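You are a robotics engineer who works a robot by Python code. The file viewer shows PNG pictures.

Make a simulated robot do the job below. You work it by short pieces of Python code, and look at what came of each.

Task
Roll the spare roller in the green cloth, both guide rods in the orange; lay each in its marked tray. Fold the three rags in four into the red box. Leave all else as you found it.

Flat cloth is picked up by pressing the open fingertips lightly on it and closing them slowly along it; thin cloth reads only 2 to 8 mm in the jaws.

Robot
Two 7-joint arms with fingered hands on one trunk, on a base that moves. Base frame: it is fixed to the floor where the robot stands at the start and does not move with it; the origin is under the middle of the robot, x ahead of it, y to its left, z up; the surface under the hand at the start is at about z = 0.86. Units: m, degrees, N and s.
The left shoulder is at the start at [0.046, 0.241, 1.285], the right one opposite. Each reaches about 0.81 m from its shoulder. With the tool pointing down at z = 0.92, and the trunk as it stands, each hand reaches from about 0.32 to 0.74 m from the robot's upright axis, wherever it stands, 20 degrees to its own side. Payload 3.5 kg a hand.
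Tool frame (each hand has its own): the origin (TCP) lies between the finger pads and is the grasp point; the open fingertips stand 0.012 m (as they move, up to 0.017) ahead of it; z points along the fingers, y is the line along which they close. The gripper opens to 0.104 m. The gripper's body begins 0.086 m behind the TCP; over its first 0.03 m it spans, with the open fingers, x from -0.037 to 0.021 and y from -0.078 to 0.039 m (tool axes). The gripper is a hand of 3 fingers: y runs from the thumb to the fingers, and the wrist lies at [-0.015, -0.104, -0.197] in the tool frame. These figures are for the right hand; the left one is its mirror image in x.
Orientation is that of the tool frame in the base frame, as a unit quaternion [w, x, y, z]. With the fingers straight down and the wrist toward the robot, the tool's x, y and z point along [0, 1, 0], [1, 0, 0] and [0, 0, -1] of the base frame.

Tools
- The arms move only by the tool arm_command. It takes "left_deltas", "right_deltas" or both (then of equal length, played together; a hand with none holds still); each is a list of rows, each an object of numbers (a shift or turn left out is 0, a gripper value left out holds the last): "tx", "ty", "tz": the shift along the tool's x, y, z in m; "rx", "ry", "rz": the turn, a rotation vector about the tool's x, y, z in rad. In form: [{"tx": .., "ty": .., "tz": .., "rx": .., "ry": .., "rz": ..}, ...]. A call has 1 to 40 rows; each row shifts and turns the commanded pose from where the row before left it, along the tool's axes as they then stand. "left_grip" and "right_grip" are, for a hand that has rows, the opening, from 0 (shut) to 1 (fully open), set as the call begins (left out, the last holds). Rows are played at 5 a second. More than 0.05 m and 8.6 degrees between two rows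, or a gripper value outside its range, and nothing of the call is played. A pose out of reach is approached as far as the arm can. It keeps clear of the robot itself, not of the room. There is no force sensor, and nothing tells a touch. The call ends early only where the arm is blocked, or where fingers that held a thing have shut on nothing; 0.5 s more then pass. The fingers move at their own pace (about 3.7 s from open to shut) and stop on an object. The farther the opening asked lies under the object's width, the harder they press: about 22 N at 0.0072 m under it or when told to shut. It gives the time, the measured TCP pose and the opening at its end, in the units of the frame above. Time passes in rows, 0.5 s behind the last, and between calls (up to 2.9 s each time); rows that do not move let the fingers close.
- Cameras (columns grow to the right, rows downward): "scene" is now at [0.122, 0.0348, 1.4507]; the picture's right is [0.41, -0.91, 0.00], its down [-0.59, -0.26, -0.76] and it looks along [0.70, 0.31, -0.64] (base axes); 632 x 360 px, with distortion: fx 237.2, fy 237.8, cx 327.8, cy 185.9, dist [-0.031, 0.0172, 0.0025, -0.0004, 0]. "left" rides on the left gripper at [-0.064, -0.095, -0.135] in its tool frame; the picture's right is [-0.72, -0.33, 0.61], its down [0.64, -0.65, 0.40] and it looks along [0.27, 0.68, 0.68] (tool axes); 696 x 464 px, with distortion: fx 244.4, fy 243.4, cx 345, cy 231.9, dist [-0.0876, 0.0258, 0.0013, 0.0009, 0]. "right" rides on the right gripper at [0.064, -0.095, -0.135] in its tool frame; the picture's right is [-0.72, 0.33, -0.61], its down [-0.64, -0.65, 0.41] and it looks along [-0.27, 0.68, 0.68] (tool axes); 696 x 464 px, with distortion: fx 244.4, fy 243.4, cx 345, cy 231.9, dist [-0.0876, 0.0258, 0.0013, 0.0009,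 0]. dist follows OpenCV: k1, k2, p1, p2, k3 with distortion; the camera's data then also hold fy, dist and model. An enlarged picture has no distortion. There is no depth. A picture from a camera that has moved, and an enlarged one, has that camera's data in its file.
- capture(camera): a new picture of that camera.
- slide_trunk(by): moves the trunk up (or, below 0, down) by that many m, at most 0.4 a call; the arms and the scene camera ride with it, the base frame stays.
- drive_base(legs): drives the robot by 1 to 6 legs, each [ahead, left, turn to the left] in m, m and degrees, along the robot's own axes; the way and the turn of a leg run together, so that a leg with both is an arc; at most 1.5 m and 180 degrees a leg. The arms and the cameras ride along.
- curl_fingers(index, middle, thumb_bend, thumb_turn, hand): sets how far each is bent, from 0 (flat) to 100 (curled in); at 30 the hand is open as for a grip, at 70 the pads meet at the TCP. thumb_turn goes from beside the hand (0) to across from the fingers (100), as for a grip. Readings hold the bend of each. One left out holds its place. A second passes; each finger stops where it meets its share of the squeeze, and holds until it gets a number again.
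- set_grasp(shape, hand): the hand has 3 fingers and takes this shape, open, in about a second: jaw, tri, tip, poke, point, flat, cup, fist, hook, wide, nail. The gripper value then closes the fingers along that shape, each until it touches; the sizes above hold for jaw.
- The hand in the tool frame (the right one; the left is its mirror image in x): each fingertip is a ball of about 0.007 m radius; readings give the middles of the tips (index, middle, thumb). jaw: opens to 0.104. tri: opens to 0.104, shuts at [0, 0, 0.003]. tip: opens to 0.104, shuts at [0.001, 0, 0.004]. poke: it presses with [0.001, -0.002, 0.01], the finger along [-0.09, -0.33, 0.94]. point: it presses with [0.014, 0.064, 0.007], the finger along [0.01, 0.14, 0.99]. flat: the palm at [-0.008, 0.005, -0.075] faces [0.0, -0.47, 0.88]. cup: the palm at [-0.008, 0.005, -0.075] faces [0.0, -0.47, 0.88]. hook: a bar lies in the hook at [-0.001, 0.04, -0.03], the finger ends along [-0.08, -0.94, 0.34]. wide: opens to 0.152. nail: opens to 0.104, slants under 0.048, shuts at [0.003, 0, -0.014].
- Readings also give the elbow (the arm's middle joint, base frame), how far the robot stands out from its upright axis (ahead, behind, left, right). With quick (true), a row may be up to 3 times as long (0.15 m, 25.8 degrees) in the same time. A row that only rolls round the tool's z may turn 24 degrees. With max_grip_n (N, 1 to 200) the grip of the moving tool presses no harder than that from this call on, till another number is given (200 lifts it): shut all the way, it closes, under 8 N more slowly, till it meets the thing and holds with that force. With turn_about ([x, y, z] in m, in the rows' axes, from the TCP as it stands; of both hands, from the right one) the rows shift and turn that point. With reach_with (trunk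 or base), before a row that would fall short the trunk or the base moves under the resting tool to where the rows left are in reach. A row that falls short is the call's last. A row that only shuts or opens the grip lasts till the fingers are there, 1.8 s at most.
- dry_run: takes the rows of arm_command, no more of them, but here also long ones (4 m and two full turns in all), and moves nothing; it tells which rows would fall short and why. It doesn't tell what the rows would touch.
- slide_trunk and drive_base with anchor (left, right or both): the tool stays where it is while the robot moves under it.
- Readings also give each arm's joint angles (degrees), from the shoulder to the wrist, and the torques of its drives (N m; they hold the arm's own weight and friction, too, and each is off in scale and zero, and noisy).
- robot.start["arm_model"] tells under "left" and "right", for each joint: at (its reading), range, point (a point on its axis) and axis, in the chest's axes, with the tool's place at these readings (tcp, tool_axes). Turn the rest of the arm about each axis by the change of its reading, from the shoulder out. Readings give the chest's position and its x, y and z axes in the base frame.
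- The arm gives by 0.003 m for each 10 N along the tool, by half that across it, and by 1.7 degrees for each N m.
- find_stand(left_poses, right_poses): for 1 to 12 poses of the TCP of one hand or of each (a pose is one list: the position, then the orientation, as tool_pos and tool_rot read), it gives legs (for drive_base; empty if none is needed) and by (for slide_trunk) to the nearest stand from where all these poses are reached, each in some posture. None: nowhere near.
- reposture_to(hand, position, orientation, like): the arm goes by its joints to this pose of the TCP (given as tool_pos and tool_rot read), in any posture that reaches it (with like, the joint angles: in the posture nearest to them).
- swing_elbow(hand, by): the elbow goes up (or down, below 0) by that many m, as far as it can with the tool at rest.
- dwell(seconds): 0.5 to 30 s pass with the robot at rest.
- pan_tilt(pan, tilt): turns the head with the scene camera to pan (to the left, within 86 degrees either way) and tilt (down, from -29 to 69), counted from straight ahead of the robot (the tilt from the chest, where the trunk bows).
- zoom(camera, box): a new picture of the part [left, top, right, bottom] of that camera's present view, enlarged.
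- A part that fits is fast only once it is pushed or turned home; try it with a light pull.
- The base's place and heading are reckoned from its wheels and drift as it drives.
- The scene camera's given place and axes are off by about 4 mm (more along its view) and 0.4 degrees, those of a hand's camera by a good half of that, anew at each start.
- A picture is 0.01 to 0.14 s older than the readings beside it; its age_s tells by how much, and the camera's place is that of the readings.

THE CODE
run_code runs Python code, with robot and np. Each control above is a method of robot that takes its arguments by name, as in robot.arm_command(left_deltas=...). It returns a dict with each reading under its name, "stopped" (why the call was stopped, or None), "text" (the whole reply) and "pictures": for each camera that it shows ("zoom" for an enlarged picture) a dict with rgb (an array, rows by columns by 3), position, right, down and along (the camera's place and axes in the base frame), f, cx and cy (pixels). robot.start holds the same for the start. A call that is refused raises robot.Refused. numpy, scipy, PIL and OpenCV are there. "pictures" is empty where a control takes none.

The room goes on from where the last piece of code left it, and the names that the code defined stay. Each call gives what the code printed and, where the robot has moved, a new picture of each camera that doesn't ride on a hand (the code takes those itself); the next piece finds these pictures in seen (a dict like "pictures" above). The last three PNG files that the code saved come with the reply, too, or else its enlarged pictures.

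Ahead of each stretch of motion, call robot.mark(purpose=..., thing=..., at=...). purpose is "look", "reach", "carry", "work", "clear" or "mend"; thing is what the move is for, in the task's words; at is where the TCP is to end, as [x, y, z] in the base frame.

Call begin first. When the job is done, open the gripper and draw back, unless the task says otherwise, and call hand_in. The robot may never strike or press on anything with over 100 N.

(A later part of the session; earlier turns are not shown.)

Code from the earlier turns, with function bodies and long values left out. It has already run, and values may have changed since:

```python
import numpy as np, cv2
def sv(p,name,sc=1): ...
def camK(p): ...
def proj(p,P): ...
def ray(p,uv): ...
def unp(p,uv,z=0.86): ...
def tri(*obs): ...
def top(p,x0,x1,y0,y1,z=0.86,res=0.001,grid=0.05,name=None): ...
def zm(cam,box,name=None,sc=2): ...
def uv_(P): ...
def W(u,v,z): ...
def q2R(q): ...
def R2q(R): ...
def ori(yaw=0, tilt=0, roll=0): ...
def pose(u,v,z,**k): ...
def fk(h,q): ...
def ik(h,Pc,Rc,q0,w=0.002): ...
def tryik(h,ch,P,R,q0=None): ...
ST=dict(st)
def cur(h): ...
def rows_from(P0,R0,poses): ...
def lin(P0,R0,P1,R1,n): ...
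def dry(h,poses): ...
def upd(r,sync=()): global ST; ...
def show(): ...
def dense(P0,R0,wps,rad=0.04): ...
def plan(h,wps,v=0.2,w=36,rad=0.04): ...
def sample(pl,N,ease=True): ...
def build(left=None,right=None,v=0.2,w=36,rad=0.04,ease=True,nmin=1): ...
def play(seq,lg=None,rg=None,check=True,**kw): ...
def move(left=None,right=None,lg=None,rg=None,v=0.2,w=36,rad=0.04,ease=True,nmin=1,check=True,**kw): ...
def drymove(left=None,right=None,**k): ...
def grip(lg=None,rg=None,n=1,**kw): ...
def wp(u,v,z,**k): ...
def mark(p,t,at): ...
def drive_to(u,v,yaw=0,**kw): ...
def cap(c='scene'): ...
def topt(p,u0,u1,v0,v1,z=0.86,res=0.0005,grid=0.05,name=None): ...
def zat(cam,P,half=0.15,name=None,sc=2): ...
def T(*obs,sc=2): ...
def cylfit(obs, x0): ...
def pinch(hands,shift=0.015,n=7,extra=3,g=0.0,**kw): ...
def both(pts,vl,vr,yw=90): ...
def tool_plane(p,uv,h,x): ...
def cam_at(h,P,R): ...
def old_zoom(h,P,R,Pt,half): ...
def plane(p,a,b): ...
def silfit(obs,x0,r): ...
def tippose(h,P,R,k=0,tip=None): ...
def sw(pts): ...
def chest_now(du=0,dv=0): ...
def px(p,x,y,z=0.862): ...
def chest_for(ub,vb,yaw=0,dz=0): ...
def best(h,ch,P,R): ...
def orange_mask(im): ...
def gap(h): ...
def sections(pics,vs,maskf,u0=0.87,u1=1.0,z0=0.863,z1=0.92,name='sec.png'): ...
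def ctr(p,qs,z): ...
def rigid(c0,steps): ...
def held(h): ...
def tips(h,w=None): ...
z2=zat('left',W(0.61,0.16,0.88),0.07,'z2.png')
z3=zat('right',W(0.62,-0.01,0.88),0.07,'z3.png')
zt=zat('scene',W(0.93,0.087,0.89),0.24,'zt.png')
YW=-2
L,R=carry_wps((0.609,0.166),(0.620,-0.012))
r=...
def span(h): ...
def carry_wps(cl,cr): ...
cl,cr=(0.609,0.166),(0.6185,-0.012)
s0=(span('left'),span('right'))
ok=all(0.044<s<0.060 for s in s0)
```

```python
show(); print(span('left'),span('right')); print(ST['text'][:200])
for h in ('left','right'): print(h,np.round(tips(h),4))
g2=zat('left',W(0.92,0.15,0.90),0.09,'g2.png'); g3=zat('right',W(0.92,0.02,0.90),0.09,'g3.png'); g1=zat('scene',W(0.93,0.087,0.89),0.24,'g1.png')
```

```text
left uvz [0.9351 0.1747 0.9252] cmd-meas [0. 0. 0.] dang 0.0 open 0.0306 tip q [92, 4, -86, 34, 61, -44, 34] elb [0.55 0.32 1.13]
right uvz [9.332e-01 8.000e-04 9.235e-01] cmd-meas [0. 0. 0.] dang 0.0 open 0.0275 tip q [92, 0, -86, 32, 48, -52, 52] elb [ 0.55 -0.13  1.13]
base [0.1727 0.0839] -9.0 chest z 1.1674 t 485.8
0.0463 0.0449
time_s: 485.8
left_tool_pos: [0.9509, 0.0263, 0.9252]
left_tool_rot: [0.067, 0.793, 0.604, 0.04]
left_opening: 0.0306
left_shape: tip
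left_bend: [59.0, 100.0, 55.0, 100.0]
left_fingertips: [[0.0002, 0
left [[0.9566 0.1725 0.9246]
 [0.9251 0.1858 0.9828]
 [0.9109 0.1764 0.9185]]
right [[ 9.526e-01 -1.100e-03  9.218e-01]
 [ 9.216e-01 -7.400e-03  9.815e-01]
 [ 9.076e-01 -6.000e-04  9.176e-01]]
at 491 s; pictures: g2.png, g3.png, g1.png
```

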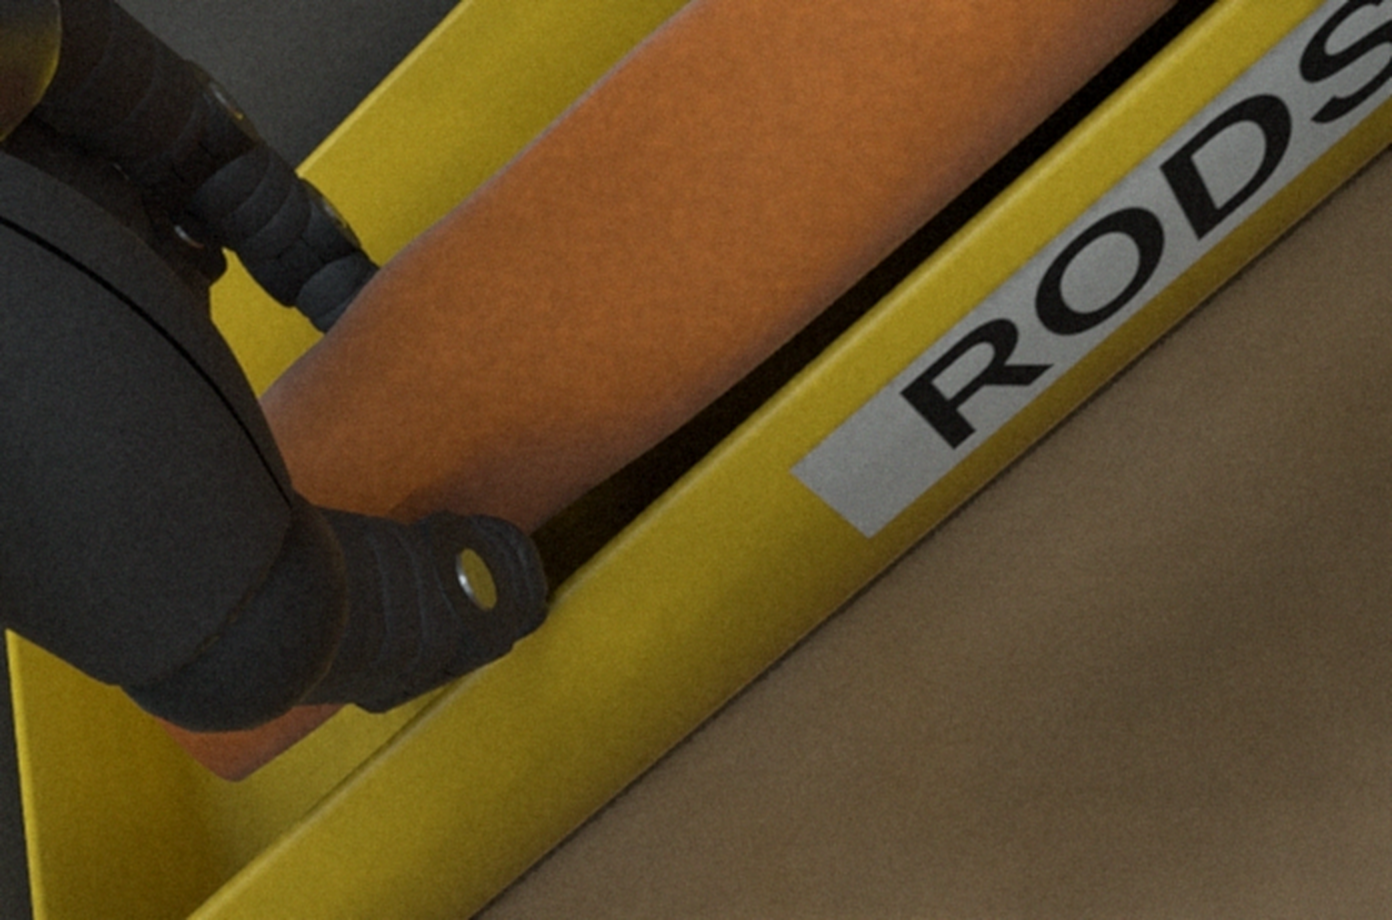

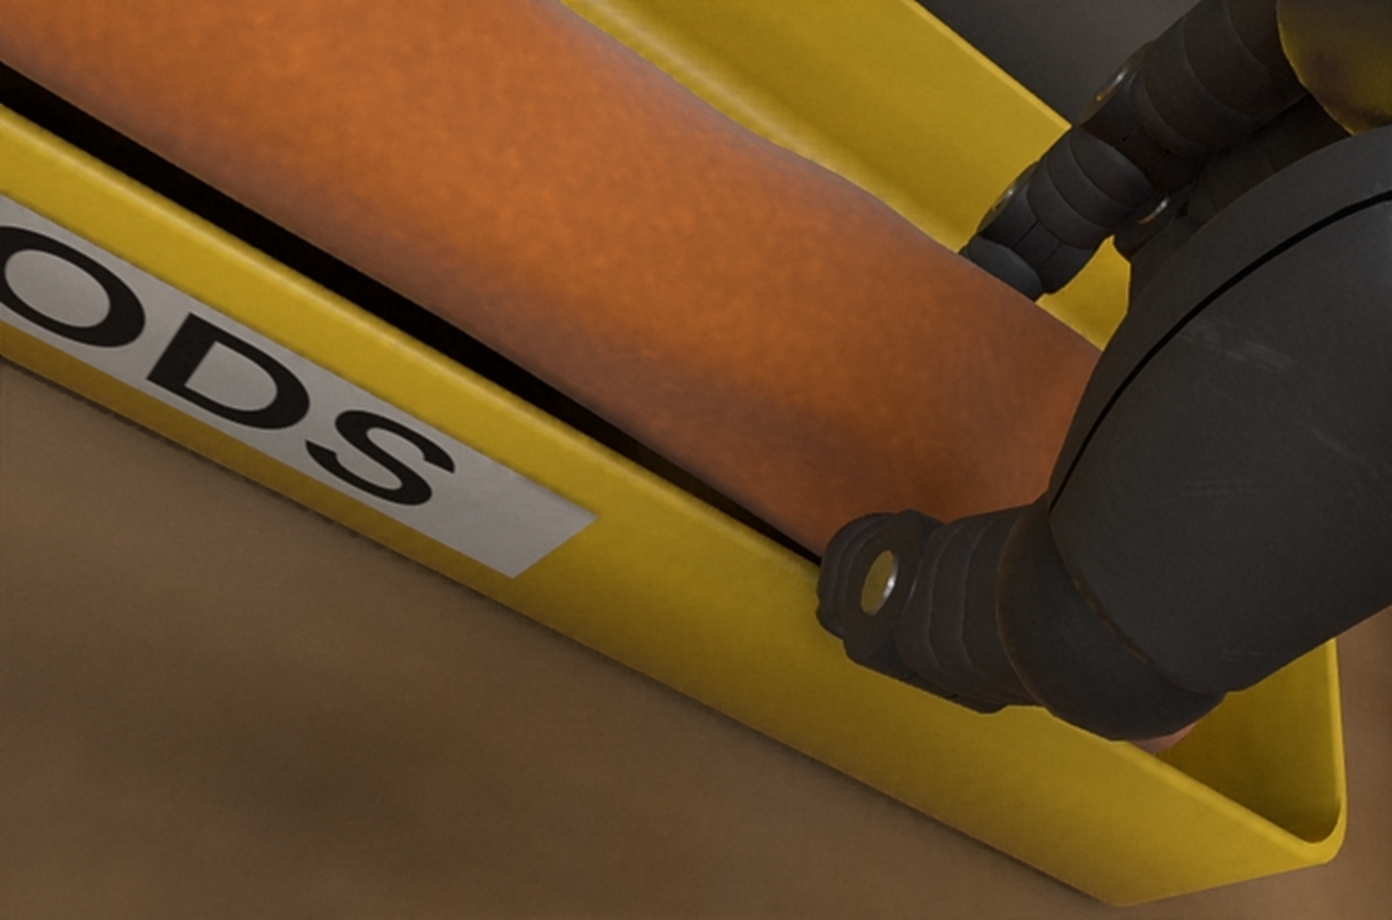

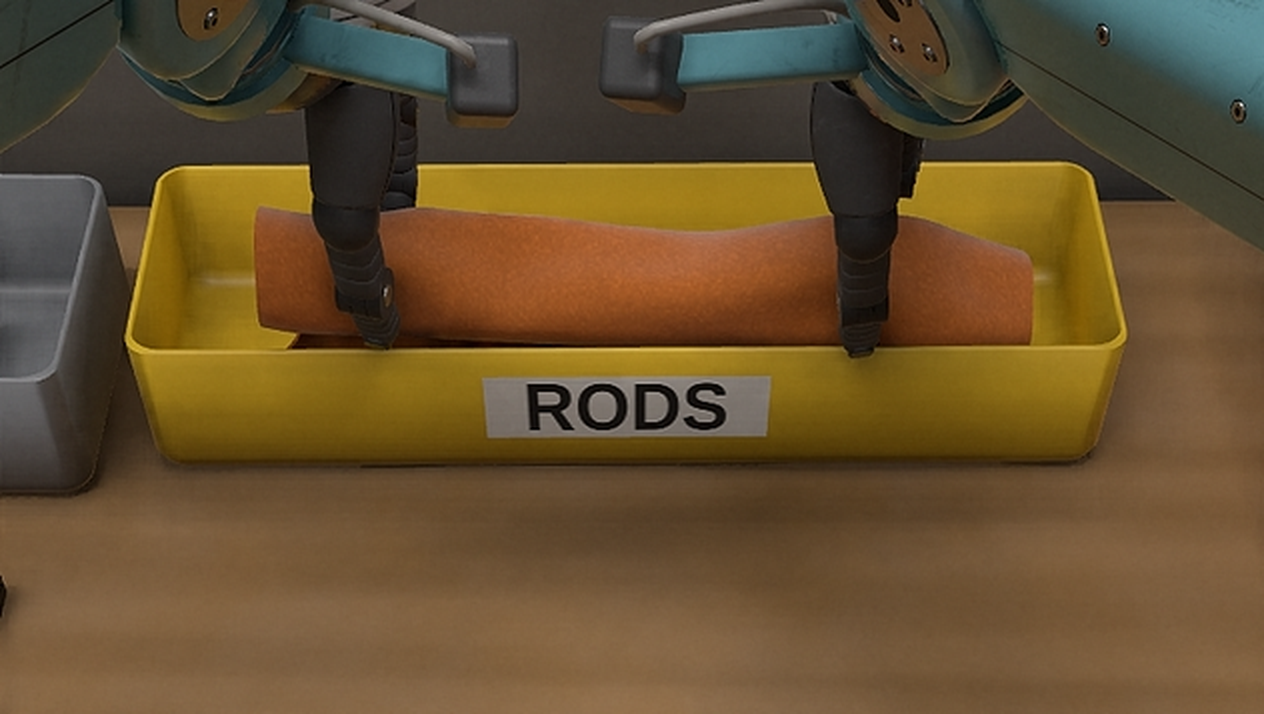

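```python
for q in [(150,350),(1105,346),(180,166),(1075,162)]:
    print(q,np.round(px(g1,*q,z=0.907),3))
for q in [(190,463),(1070,460)]:
    print('foot',q,np.round(px(g1,*q,z=0.86),3))
print('old foot',[np.round(px(zt,*q,z=0.86),3) for q in [(175,502),(1085,508)]])
print('grey',np.round(px(zt,20,372,z=0.915),3),np.round(px(g1,20,381,z=0.915),3))
for q in [(1230,0),(600,555),(200,912)]: print('L rim',np.round(px(g2,*q,z=0.907),3))
for q in [(10,112),(800,560),(1300,845)]: print('R rim',np.round(px(g3,*q,z=0.907),3))
T((g1,(484,378)),(g2,(790,470))); T((g1,(770,376)),(g3,(598,517))); T((g1,(768,436)),(g3,(513,577)))
for u,t in [(0.955,10),(0.96,12),(0.965,14)]:
    r=drymove(left=[wp(u,0.176,0.92,yaw=-6,tilt=t),wp(u,0.176,0.905,yaw=-6,tilt=t)],right=[wp(u,-0.001,0.92,yaw=-6,tilt=t),wp(u,-0.001,0.905,yaw=-6,tilt=t)]); print(u,t,(r if not isinstance(r,dict) else r['text'])[:300] if r else r)
```

```text
(150, 350) [0.906 0.268 0.907]
(1105, 346) [ 0.91  -0.09   0.907]
(180, 166) [1.023 0.271 0.907]
(1075, 162) [ 1.026 -0.093  0.907]
foot (190, 463) [0.906 0.264 0.86 ]
foot (1070, 460) [ 0.909 -0.089  0.86 ]
old foot [array([0.879, 0.269, 0.86 ]), array([ 0.876, -0.09 ,  0.86 ])]
grey [0.877 0.311 0.915] [0.877 0.309 0.915]
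L rim [0.91  0.064 0.907]
L rim [0.91  0.166 0.907]
L rim [0.909 0.243 0.907]
R rim [0.907 0.109 0.907]
R rim [0.906 0.006 0.907]
R rim [ 0.906 -0.094  0.907]
[0.9101 0.1422 0.8936] [0.0017, 0.0017]
[0.9008 0.0339 0.9016] [0.0014, 0.0014]
[0.9016 0.0331 0.8761] [0.001, 0.001]
0.955 10 left hand would fall short: row 1 (row 1: the arm is stretched; short by 0.012 m and 1.0 degrees; the last pose is in reach with the trunk moved by -0.15 m; with reach_with the robot looks for a place from which the rows are in reach)
right hand would fall short: row 1 (row 1: the arm is stretched; 
0.96 12 left hand would fall short: row 1 (row 1: the arm is stretched; short by 0.013 m and 1.0 degrees; the last pose is in reach with the trunk moved by -0.15 m; with reach_with the robot looks for a place from which the rows are in reach)
right hand would fall short: row 1 (row 1: the arm is stretched; 
0.965 14 left hand would fall short: row 2 (row 2: the arm is stretched; short by 0.018 m and 1.0 degrees; the last pose is in reach with the trunk moved by -0.15 m; with reach_with the robot looks for a place from which the rows are in reach)
right hand would fall short: row 1, 2 (row 1: the arm is stretche
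at 495 s; pictures: scene
```

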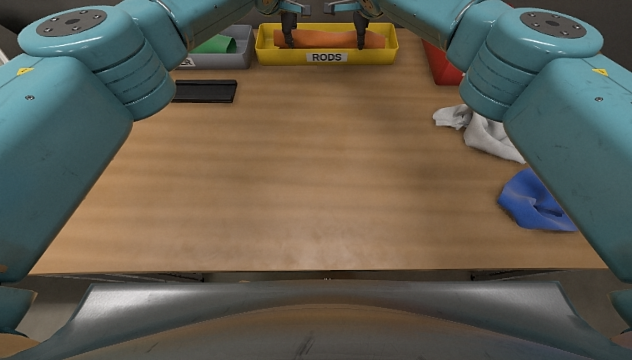

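```python
mark('mend','yellow RODS tray',W(0.905,0.176,0.915))
print(span('left'),span('right'))
move(left=[wp(0.946,0.1755,0.925,yaw=-6,tilt=12.5),wp(0.946,0.1755,0.9155,yaw=-6,tilt=12.5)],right=[wp(0.947,0.0,0.925,yaw=-6,tilt=12.5),wp(0.947,0.0,0.9155,yaw=-6,tilt=12.5)],v=0.05,rad=0.004)
print(gap('left'),gap('right'),span('left'),span('right'))
for h in ('left','right'): print(h,np.round(tips(h)[2],4))
if min(gap('left'),gap('right'))>-0.004:
    move(left=[wp(0.906,0.1755,0.9155,yaw=-6,tilt=10)],right=[wp(0.904,0.0,0.9155,yaw=-6,tilt=10)],v=0.05)
    print(gap('left'),gap('right'),span('left'),span('right'))
for h in ('left','right'): print(h,np.round(tips(h)[2],4))
g2=zat('left',W(0.90,0.15,0.90),0.09,'g2.png'); g3=zat('right',W(0.90,0.02,0.90),0.09,'g3.png'); g1=zat('scene',W(0.93,0.087,0.89),0.24,'g1.png')
```

```text
0.0463 0.0449
-0.00029999999999996696 -0.009600000000000053 0.0461 0.045
left [0.9234 0.1784 0.9077]
right [ 0.9185 -0.      0.9164]
left [0.9234 0.1784 0.9077]
right [ 0.9185 -0.      0.9164]
at 497 s; pictures: scene, g2.png, g3.png, g1.png
```

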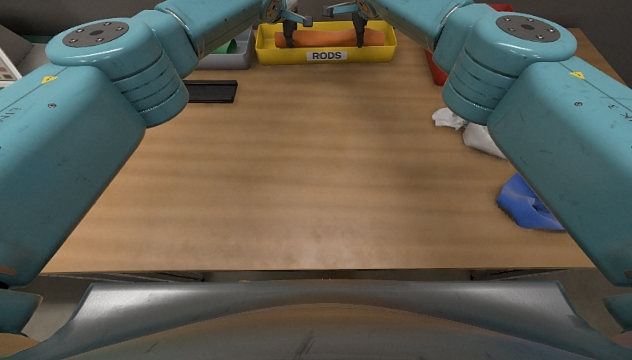

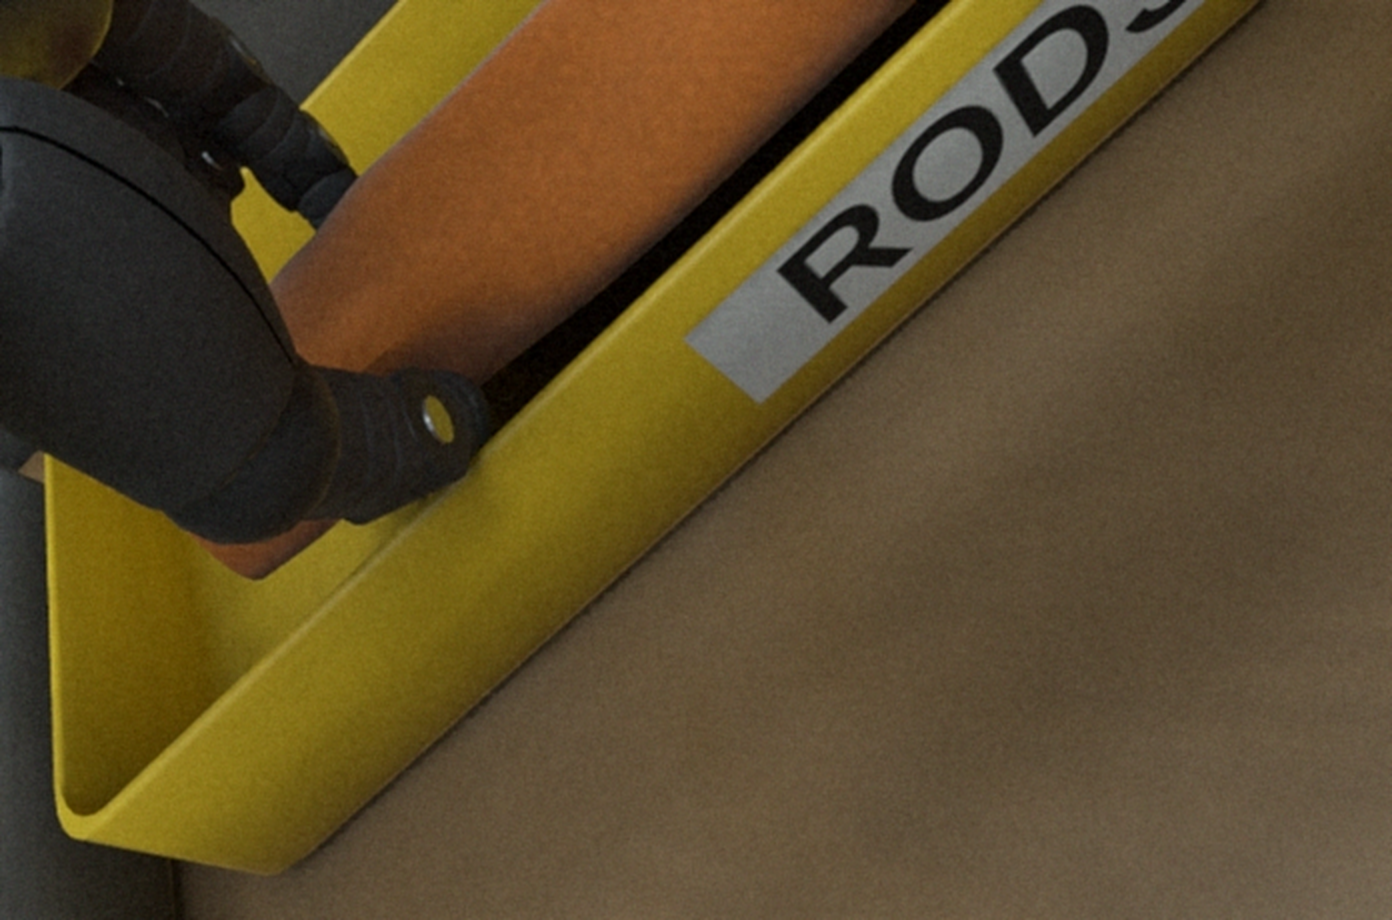

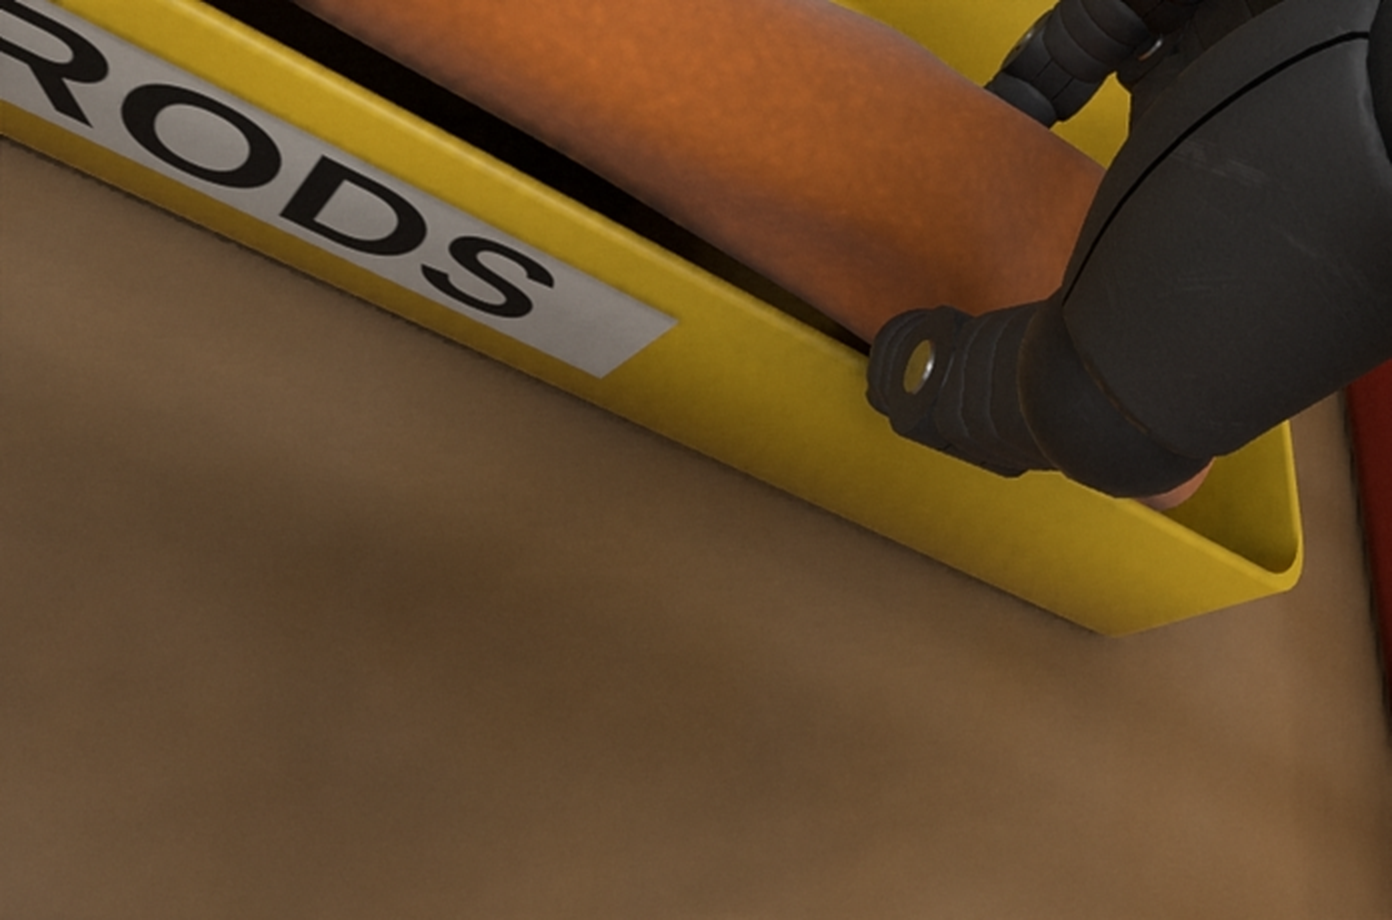

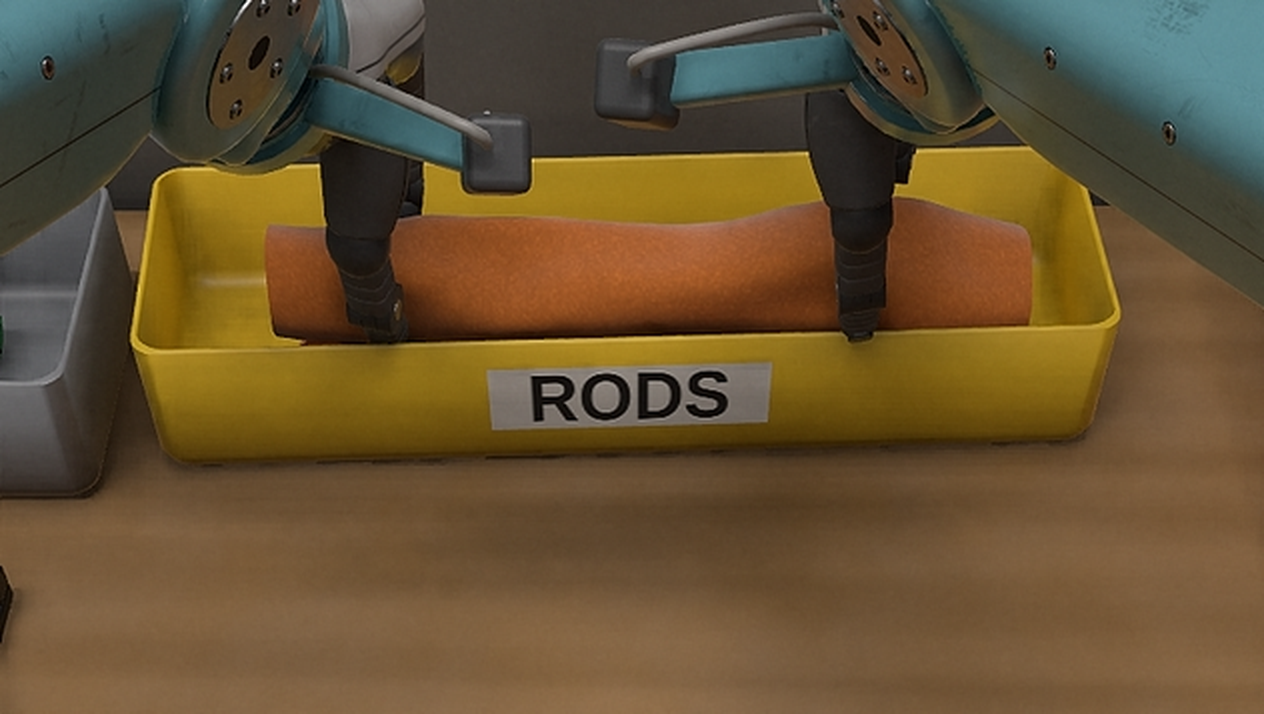

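```python
move(left=[wp(0.946,0.1755,0.9165,yaw=-6,tilt=12.5),wp(0.904,0.1755,0.9165,yaw=-6,tilt=11)],right=[wp(0.946,0.0,0.9225,yaw=-6,tilt=12.5),wp(0.899,0.0,0.9220,yaw=-6,tilt=11)],v=0.05,rad=0.002)
print(gap('left'),gap('right'),span('left'),span('right'))
for h in ('left','right'): print(h,np.round(tips(h)[2],4))
g2=zat('left',W(0.89,0.15,0.90),0.09,'g2.png'); g3=zat('right',W(0.89,0.02,0.90),0.09,'g3.png'); g1=zat('scene',W(0.93,0.087,0.89),0.24,'g1.png')
```

```text
0.008900000000000019 0.008200000000000096 0.0472 0.0434
left [0.881  0.1782 0.8994]
right [8.753e-01 7.000e-04 9.055e-01]
at 502 s; pictures: scene, g2.png, g3.png, g1.png
```

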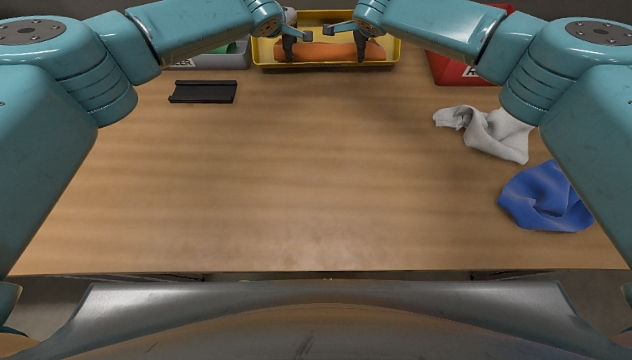

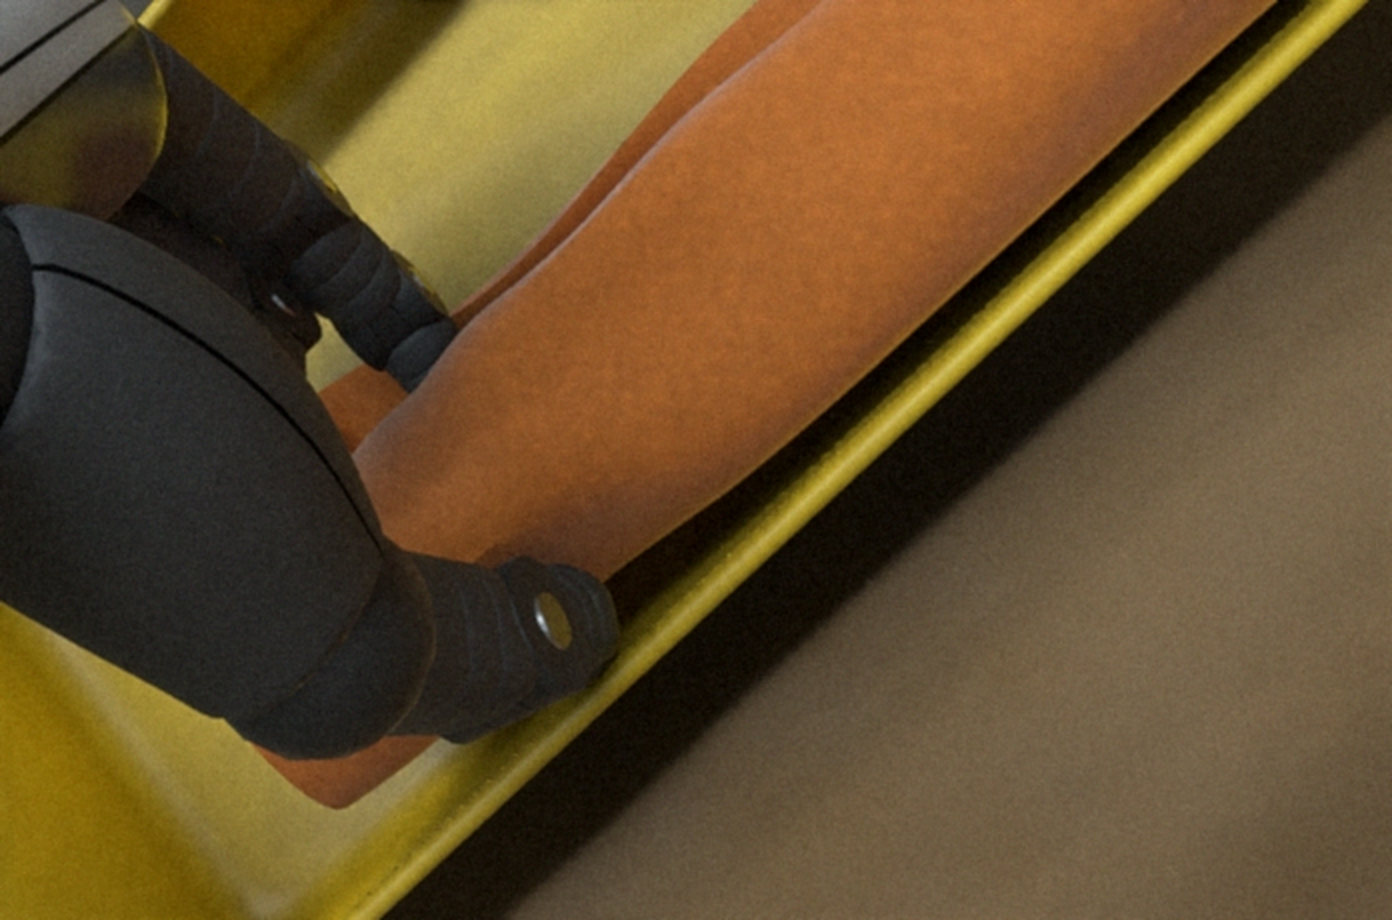

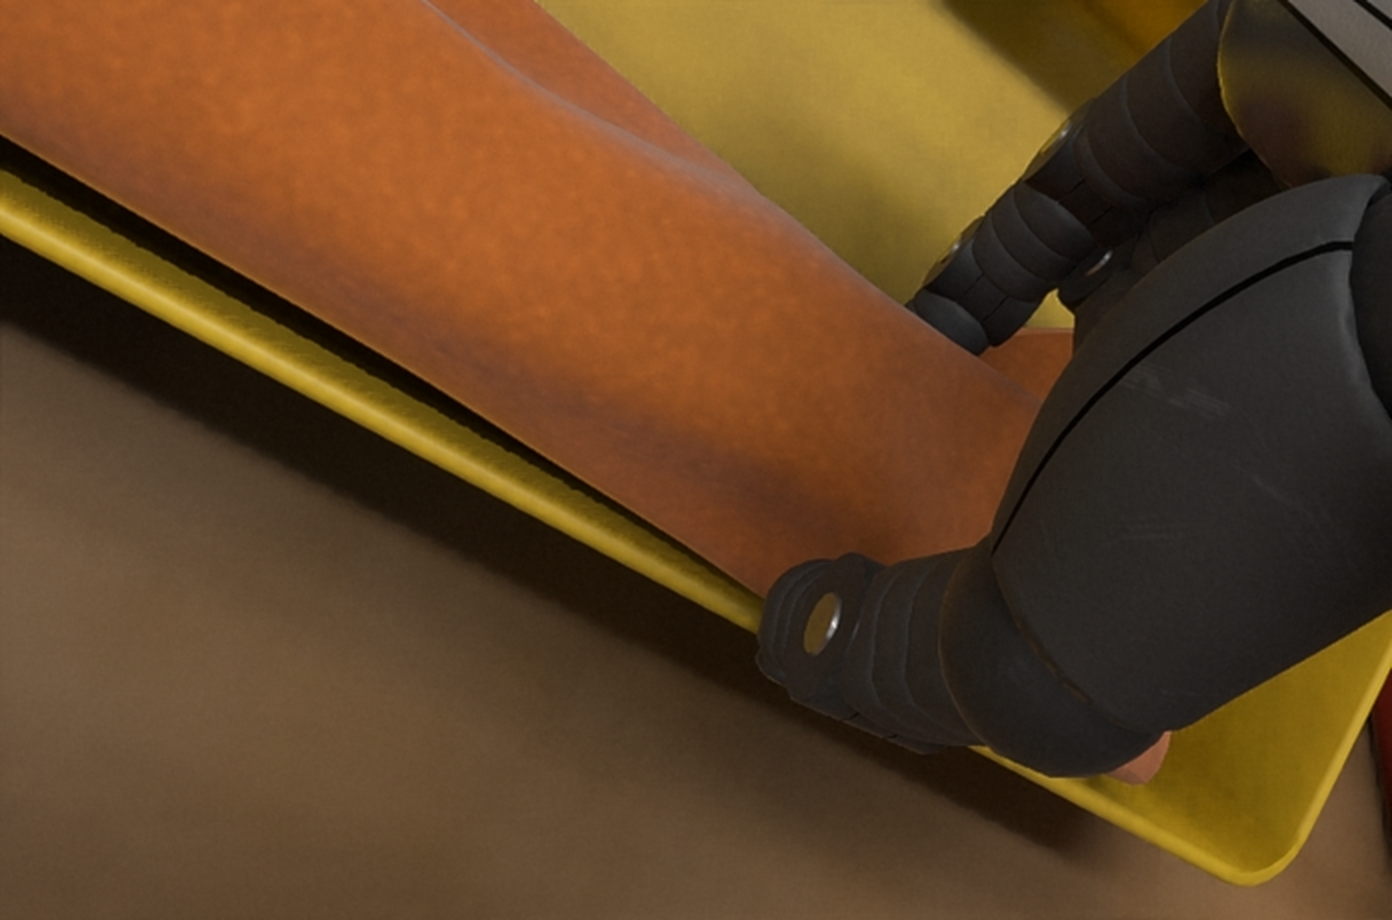

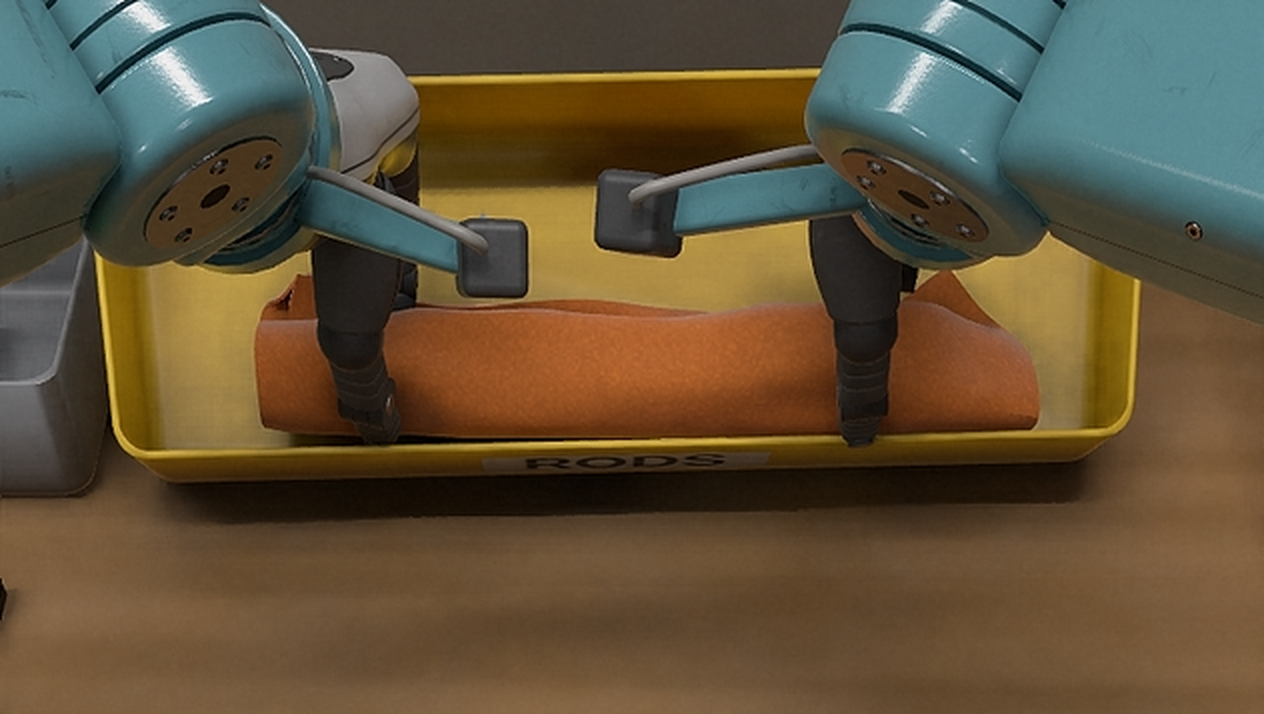

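```python
show(); print(ST['text']); print(span('left'),span('right'))
for q in [(175,482),(1080,460)]: print('foot',np.round(px(g1,*q,z=0.86),3))
for q in [(150,451),(1100,431)]: print('rim',[np.round(px(g1,*q,z=z),3) for z in (0.895,0.90)])
print([np.round(px(g2,620,680,z=z),3) for z in (0.895,0.90)],[np.round(px(g3,740,610,z=z),3) for z in (0.895,0.90)])
```

```text
left uvz [0.9055 0.1752 0.9076] cmd-meas [-0.0015  0.0003  0.0089] dang 0.7 open 0.0286 tip q [91, 14, -92, 57, 47, -47, 55] elb [0.55 0.37 1.12]
right uvz [9.003e-01 7.000e-04 9.138e-01] cmd-meas [-0.0013 -0.0007  0.0082] dang 0.4 open 0.0266 tip q [90, 11, -90, 58, 39, -59, 68] elb [ 0.55 -0.18  1.12]
base [0.1724 0.0839] -9.0 chest z 1.1705 t 499.2
time_s: 499.2
left_tool_pos: [0.9218, 0.0314, 0.9076]
left_tool_rot: [0.08, 0.79, 0.604, 0.062]
left_opening: 0.0286
left_shape: tip
left_bend: [59.0, 100.0, 57.0, 100.0]
left_fingertips: [[0.0003, 0.0213, 0.0041], [0.0089, -0.0021, -0.0588], [0.0003, -0.0259, 0.003]]
left_joint angles: [90.6, 14.1, -92.3, 57.0, 47.0, -46.7, 55.0]
left_joint torques: [15.07, 0.38, 4.23, 0.32, -0.47, 0.34, 0.11]
left_elbow: [0.597, 0.283, 1.122]
right_tool_pos: [0.8893, -0.1401, 0.9138]
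right_tool_rot: [0.079, 0.789, 0.606, 0.06]
right_opening: 0.0266
right_shape: tip
right_bend: [61.0, 100.0, 58.0, 100.0]
right_fingertips: [[0.0003, 0.0174, 0.0045], [-0.0089, -0.0014, -0.059], [-0.0026, -0.026, 0.0032]]
right_joint angles: [90.0, 11.0, -89.9, 57.7, 38.9, -58.9, 68.5]
right_joint torques: [20.71, 0.81, 5.13, 2.34, -0.33, 0.41, 0.21]
right_elbow: [0.514, -0.267, 1.12]
left joints allow a turn about the tool's z of: [20.0, -50.0]
right joints allow a turn about the tool's z of: [40.0, -40.0]
trunk travel left (down, up): [-0.264, 0.49]
robot x, y, heading: [0.1834, 0.0559, -9.0]
stands out: [0.77, 0.24, 0.35, 0.34]
chest position: [0.2414, 0.0482, 1.1705]
chest axes: [[0.9759, -0.1508, -0.1578], [0.1528, 0.9883, 0.0], [0.156, -0.0241, 0.9875]]
head pan, tilt: [-0.1, 64.1]
0.0472 0.0434
foot [0.897 0.269 0.86 ]
foot [ 0.911 -0.093  0.86 ]
rim [array([0.868, 0.266, 0.895]), array([0.861, 0.264, 0.9  ])]
rim [array([ 0.88 , -0.088,  0.895]), array([ 0.873, -0.086,  0.9  ])]
[array([0.872, 0.175, 0.895]), array([0.868, 0.173, 0.9  ])] [array([0.873, 0.007, 0.895]), array([0.87, 0.01, 0.9 ])]
at 502 s; pictures: none, as the robot has not moved
```

```python
upd(robot.dwell(seconds=0.5)); show(); print(span('left'),span('right'))
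for h in ('left','right'): print(h,np.round(tips(h),4), ST[h+'_joint torques'])
g2=zat('left',W(0.89,0.15,0.90),0.09,'g2.png'); g3=zat('right',W(0.89,0.02,0.90),0.09,'g3.png'); g1=zat('scene',W(0.93,0.087,0.89),0.24,'g1.png')
```

```text
left uvz [0.9053 0.1753 0.9072] cmd-meas [-0.0013  0.0002  0.0093] dang 0.6 open 0.0286 tip q [90, 14, -92, 57, 47, -47, 55] elb [0.55 0.37 1.12]
right uvz [9.002e-01 8.000e-04 9.135e-01] cmd-meas [-0.0012 -0.0008  0.0085] dang 0.4 open 0.0266 tip q [90, 11, -90, 58, 39, -59, 68] elb [ 0.55 -0.18  1.12]
base [0.1724 0.0839] -9.0 chest z 1.1705 t 505.1
0.0472 0.0434
left [[0.9269 0.1733 0.9074]
 [0.8925 0.1855 0.9644]
 [0.8807 0.1782 0.8991]] [15.4, -0.07, 4.21, 0.17, -0.41, 0.41, 0.07]
right [[ 9.180e-01 -7.000e-04  9.125e-01]
 [ 8.863e-01 -6.600e-03  9.711e-01]
 [ 8.752e-01  8.000e-04  9.052e-01]] [21.3, 0.64, 5.1, 2.13, -0.35, 0.5, 0.22]
at 507 s; pictures: scene, g2.png, g3.png, g1.png
```

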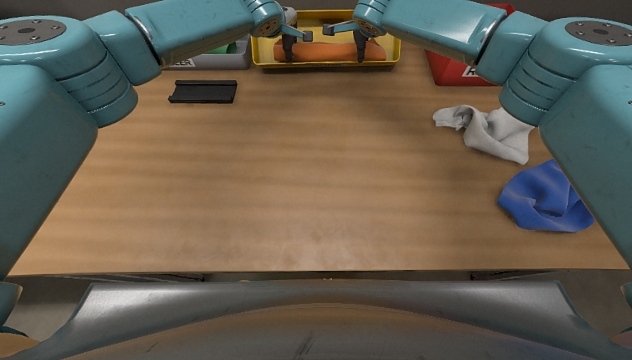

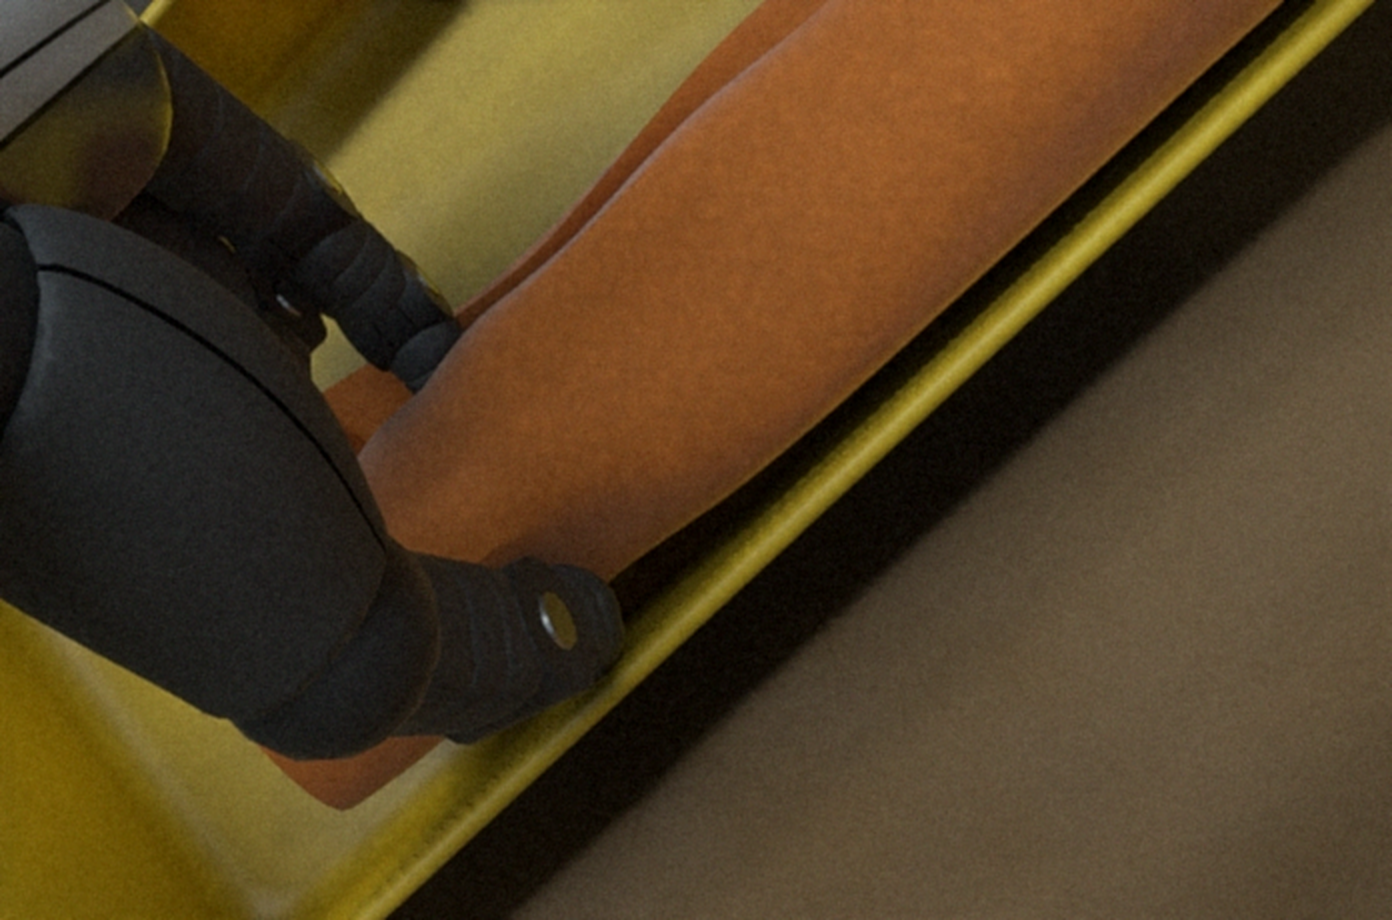

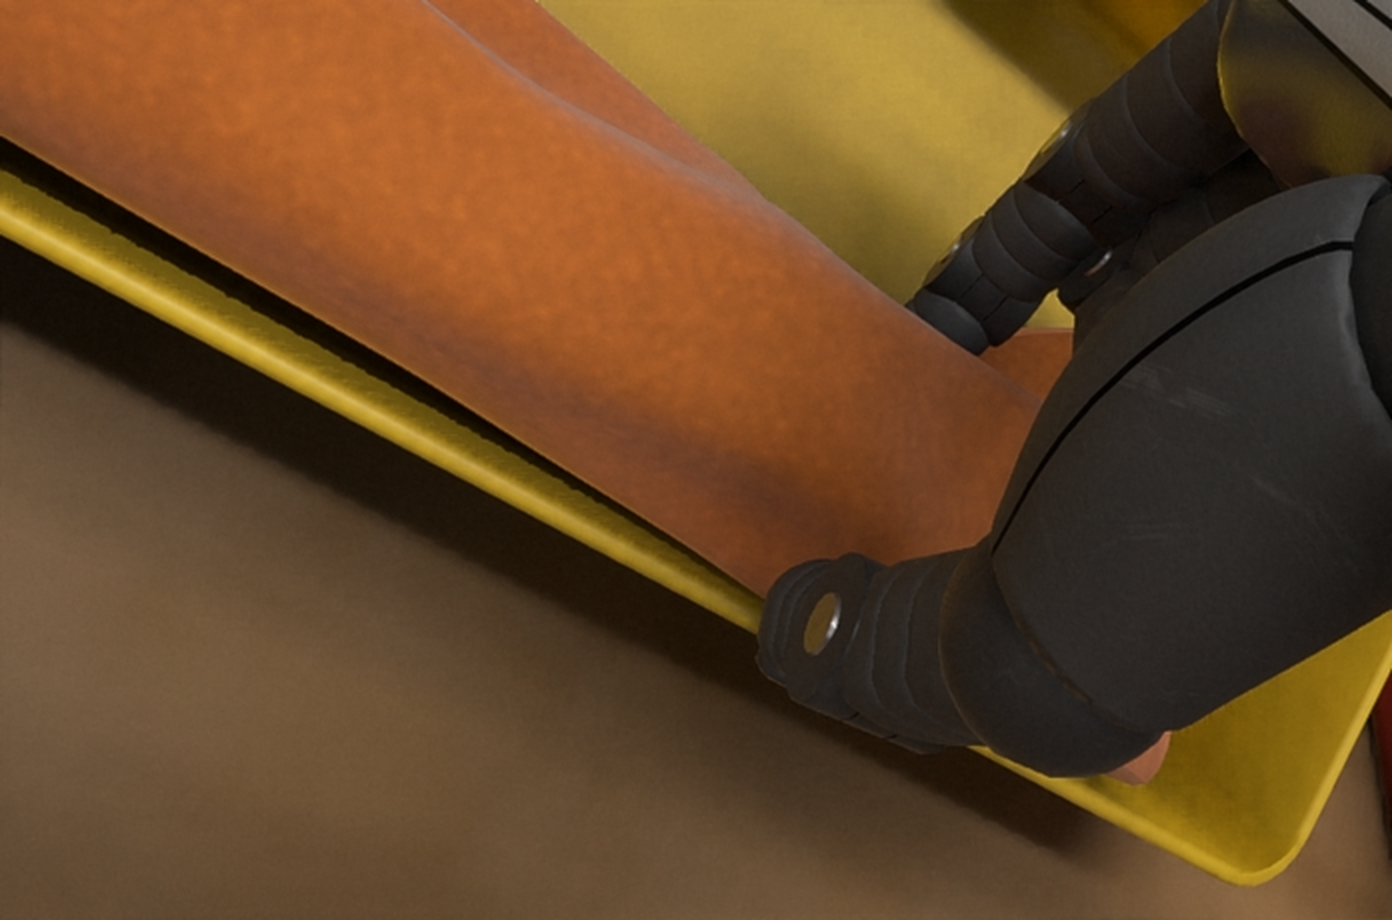

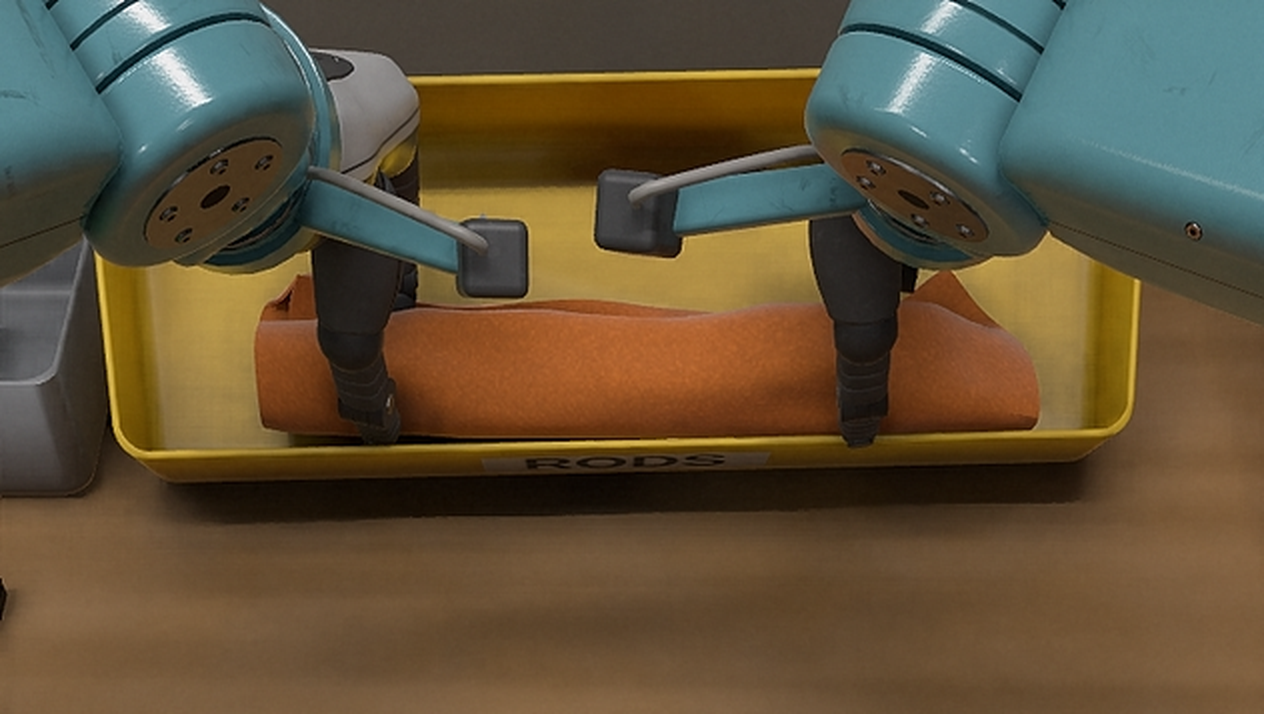

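```python
upd(ST if 'pictures' in ST else robot.dwell(seconds=0.5),sync=('left','right')); show()
mark('mend','yellow RODS tray',W(0.911,0.001,0.908))
move(right=[wp(0.9005,0.0008,0.916,yaw=-6,tilt=11),wp(0.911,0.0008,0.9155,yaw=-6,tilt=11),wp(0.9115,0.0008,0.909,yaw=-6,tilt=11)],v=0.03,rad=0.002)
show(); print(span('left'),span('right'))
for h in ('left','right'): print(h,np.round(tips(h)[2],4))
g2=zat('left',W(0.89,0.15,0.90),0.09,'g2.png'); g3=zat('right',W(0.89,0.02,0.90),0.09,'g3.png'); g1=zat('scene',W(0.93,0.087,0.89),0.24,'g1.png')
```

```text
left uvz [0.9053 0.1753 0.9072] cmd-meas [0. 0. 0.] dang 0.0 open 0.0286 tip q [90, 14, -92, 57, 47, -47, 55] elb [0.55 0.37 1.12]
right uvz [9.002e-01 8.000e-04 9.135e-01] cmd-meas [0. 0. 0.] dang 0.0 open 0.0266 tip q [90, 11, -90, 58, 39, -59, 68] elb [ 0.55 -0.18  1.12]
base [0.1724 0.0839] -9.0 chest z 1.1705 t 505.1
left uvz [0.9045 0.1757 0.9073] cmd-meas [ 0.0008 -0.0004 -0.0001] dang 0.2 open 0.0285 tip q [90, 14, -92, 57, 47, -47, 55] elb [0.55 0.37 1.12]
right uvz [9.111e-01 8.000e-04 9.102e-01] cmd-meas [ 0.0004  0.     -0.0012] dang 0.4 open 0.0261 tip q [90, 8, -89, 51, 41, -56, 64] elb [ 0.55 -0.17  1.12]
base [0.1723 0.0839] -9.0 chest z 1.1705 t 509.1
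0.0464 0.0443
left [0.8798 0.176  0.8996]
right [ 8.845e-01 -8.000e-04  9.026e-01]
at 511 s; pictures: scene, g2.png, g3.png, g1.png
```

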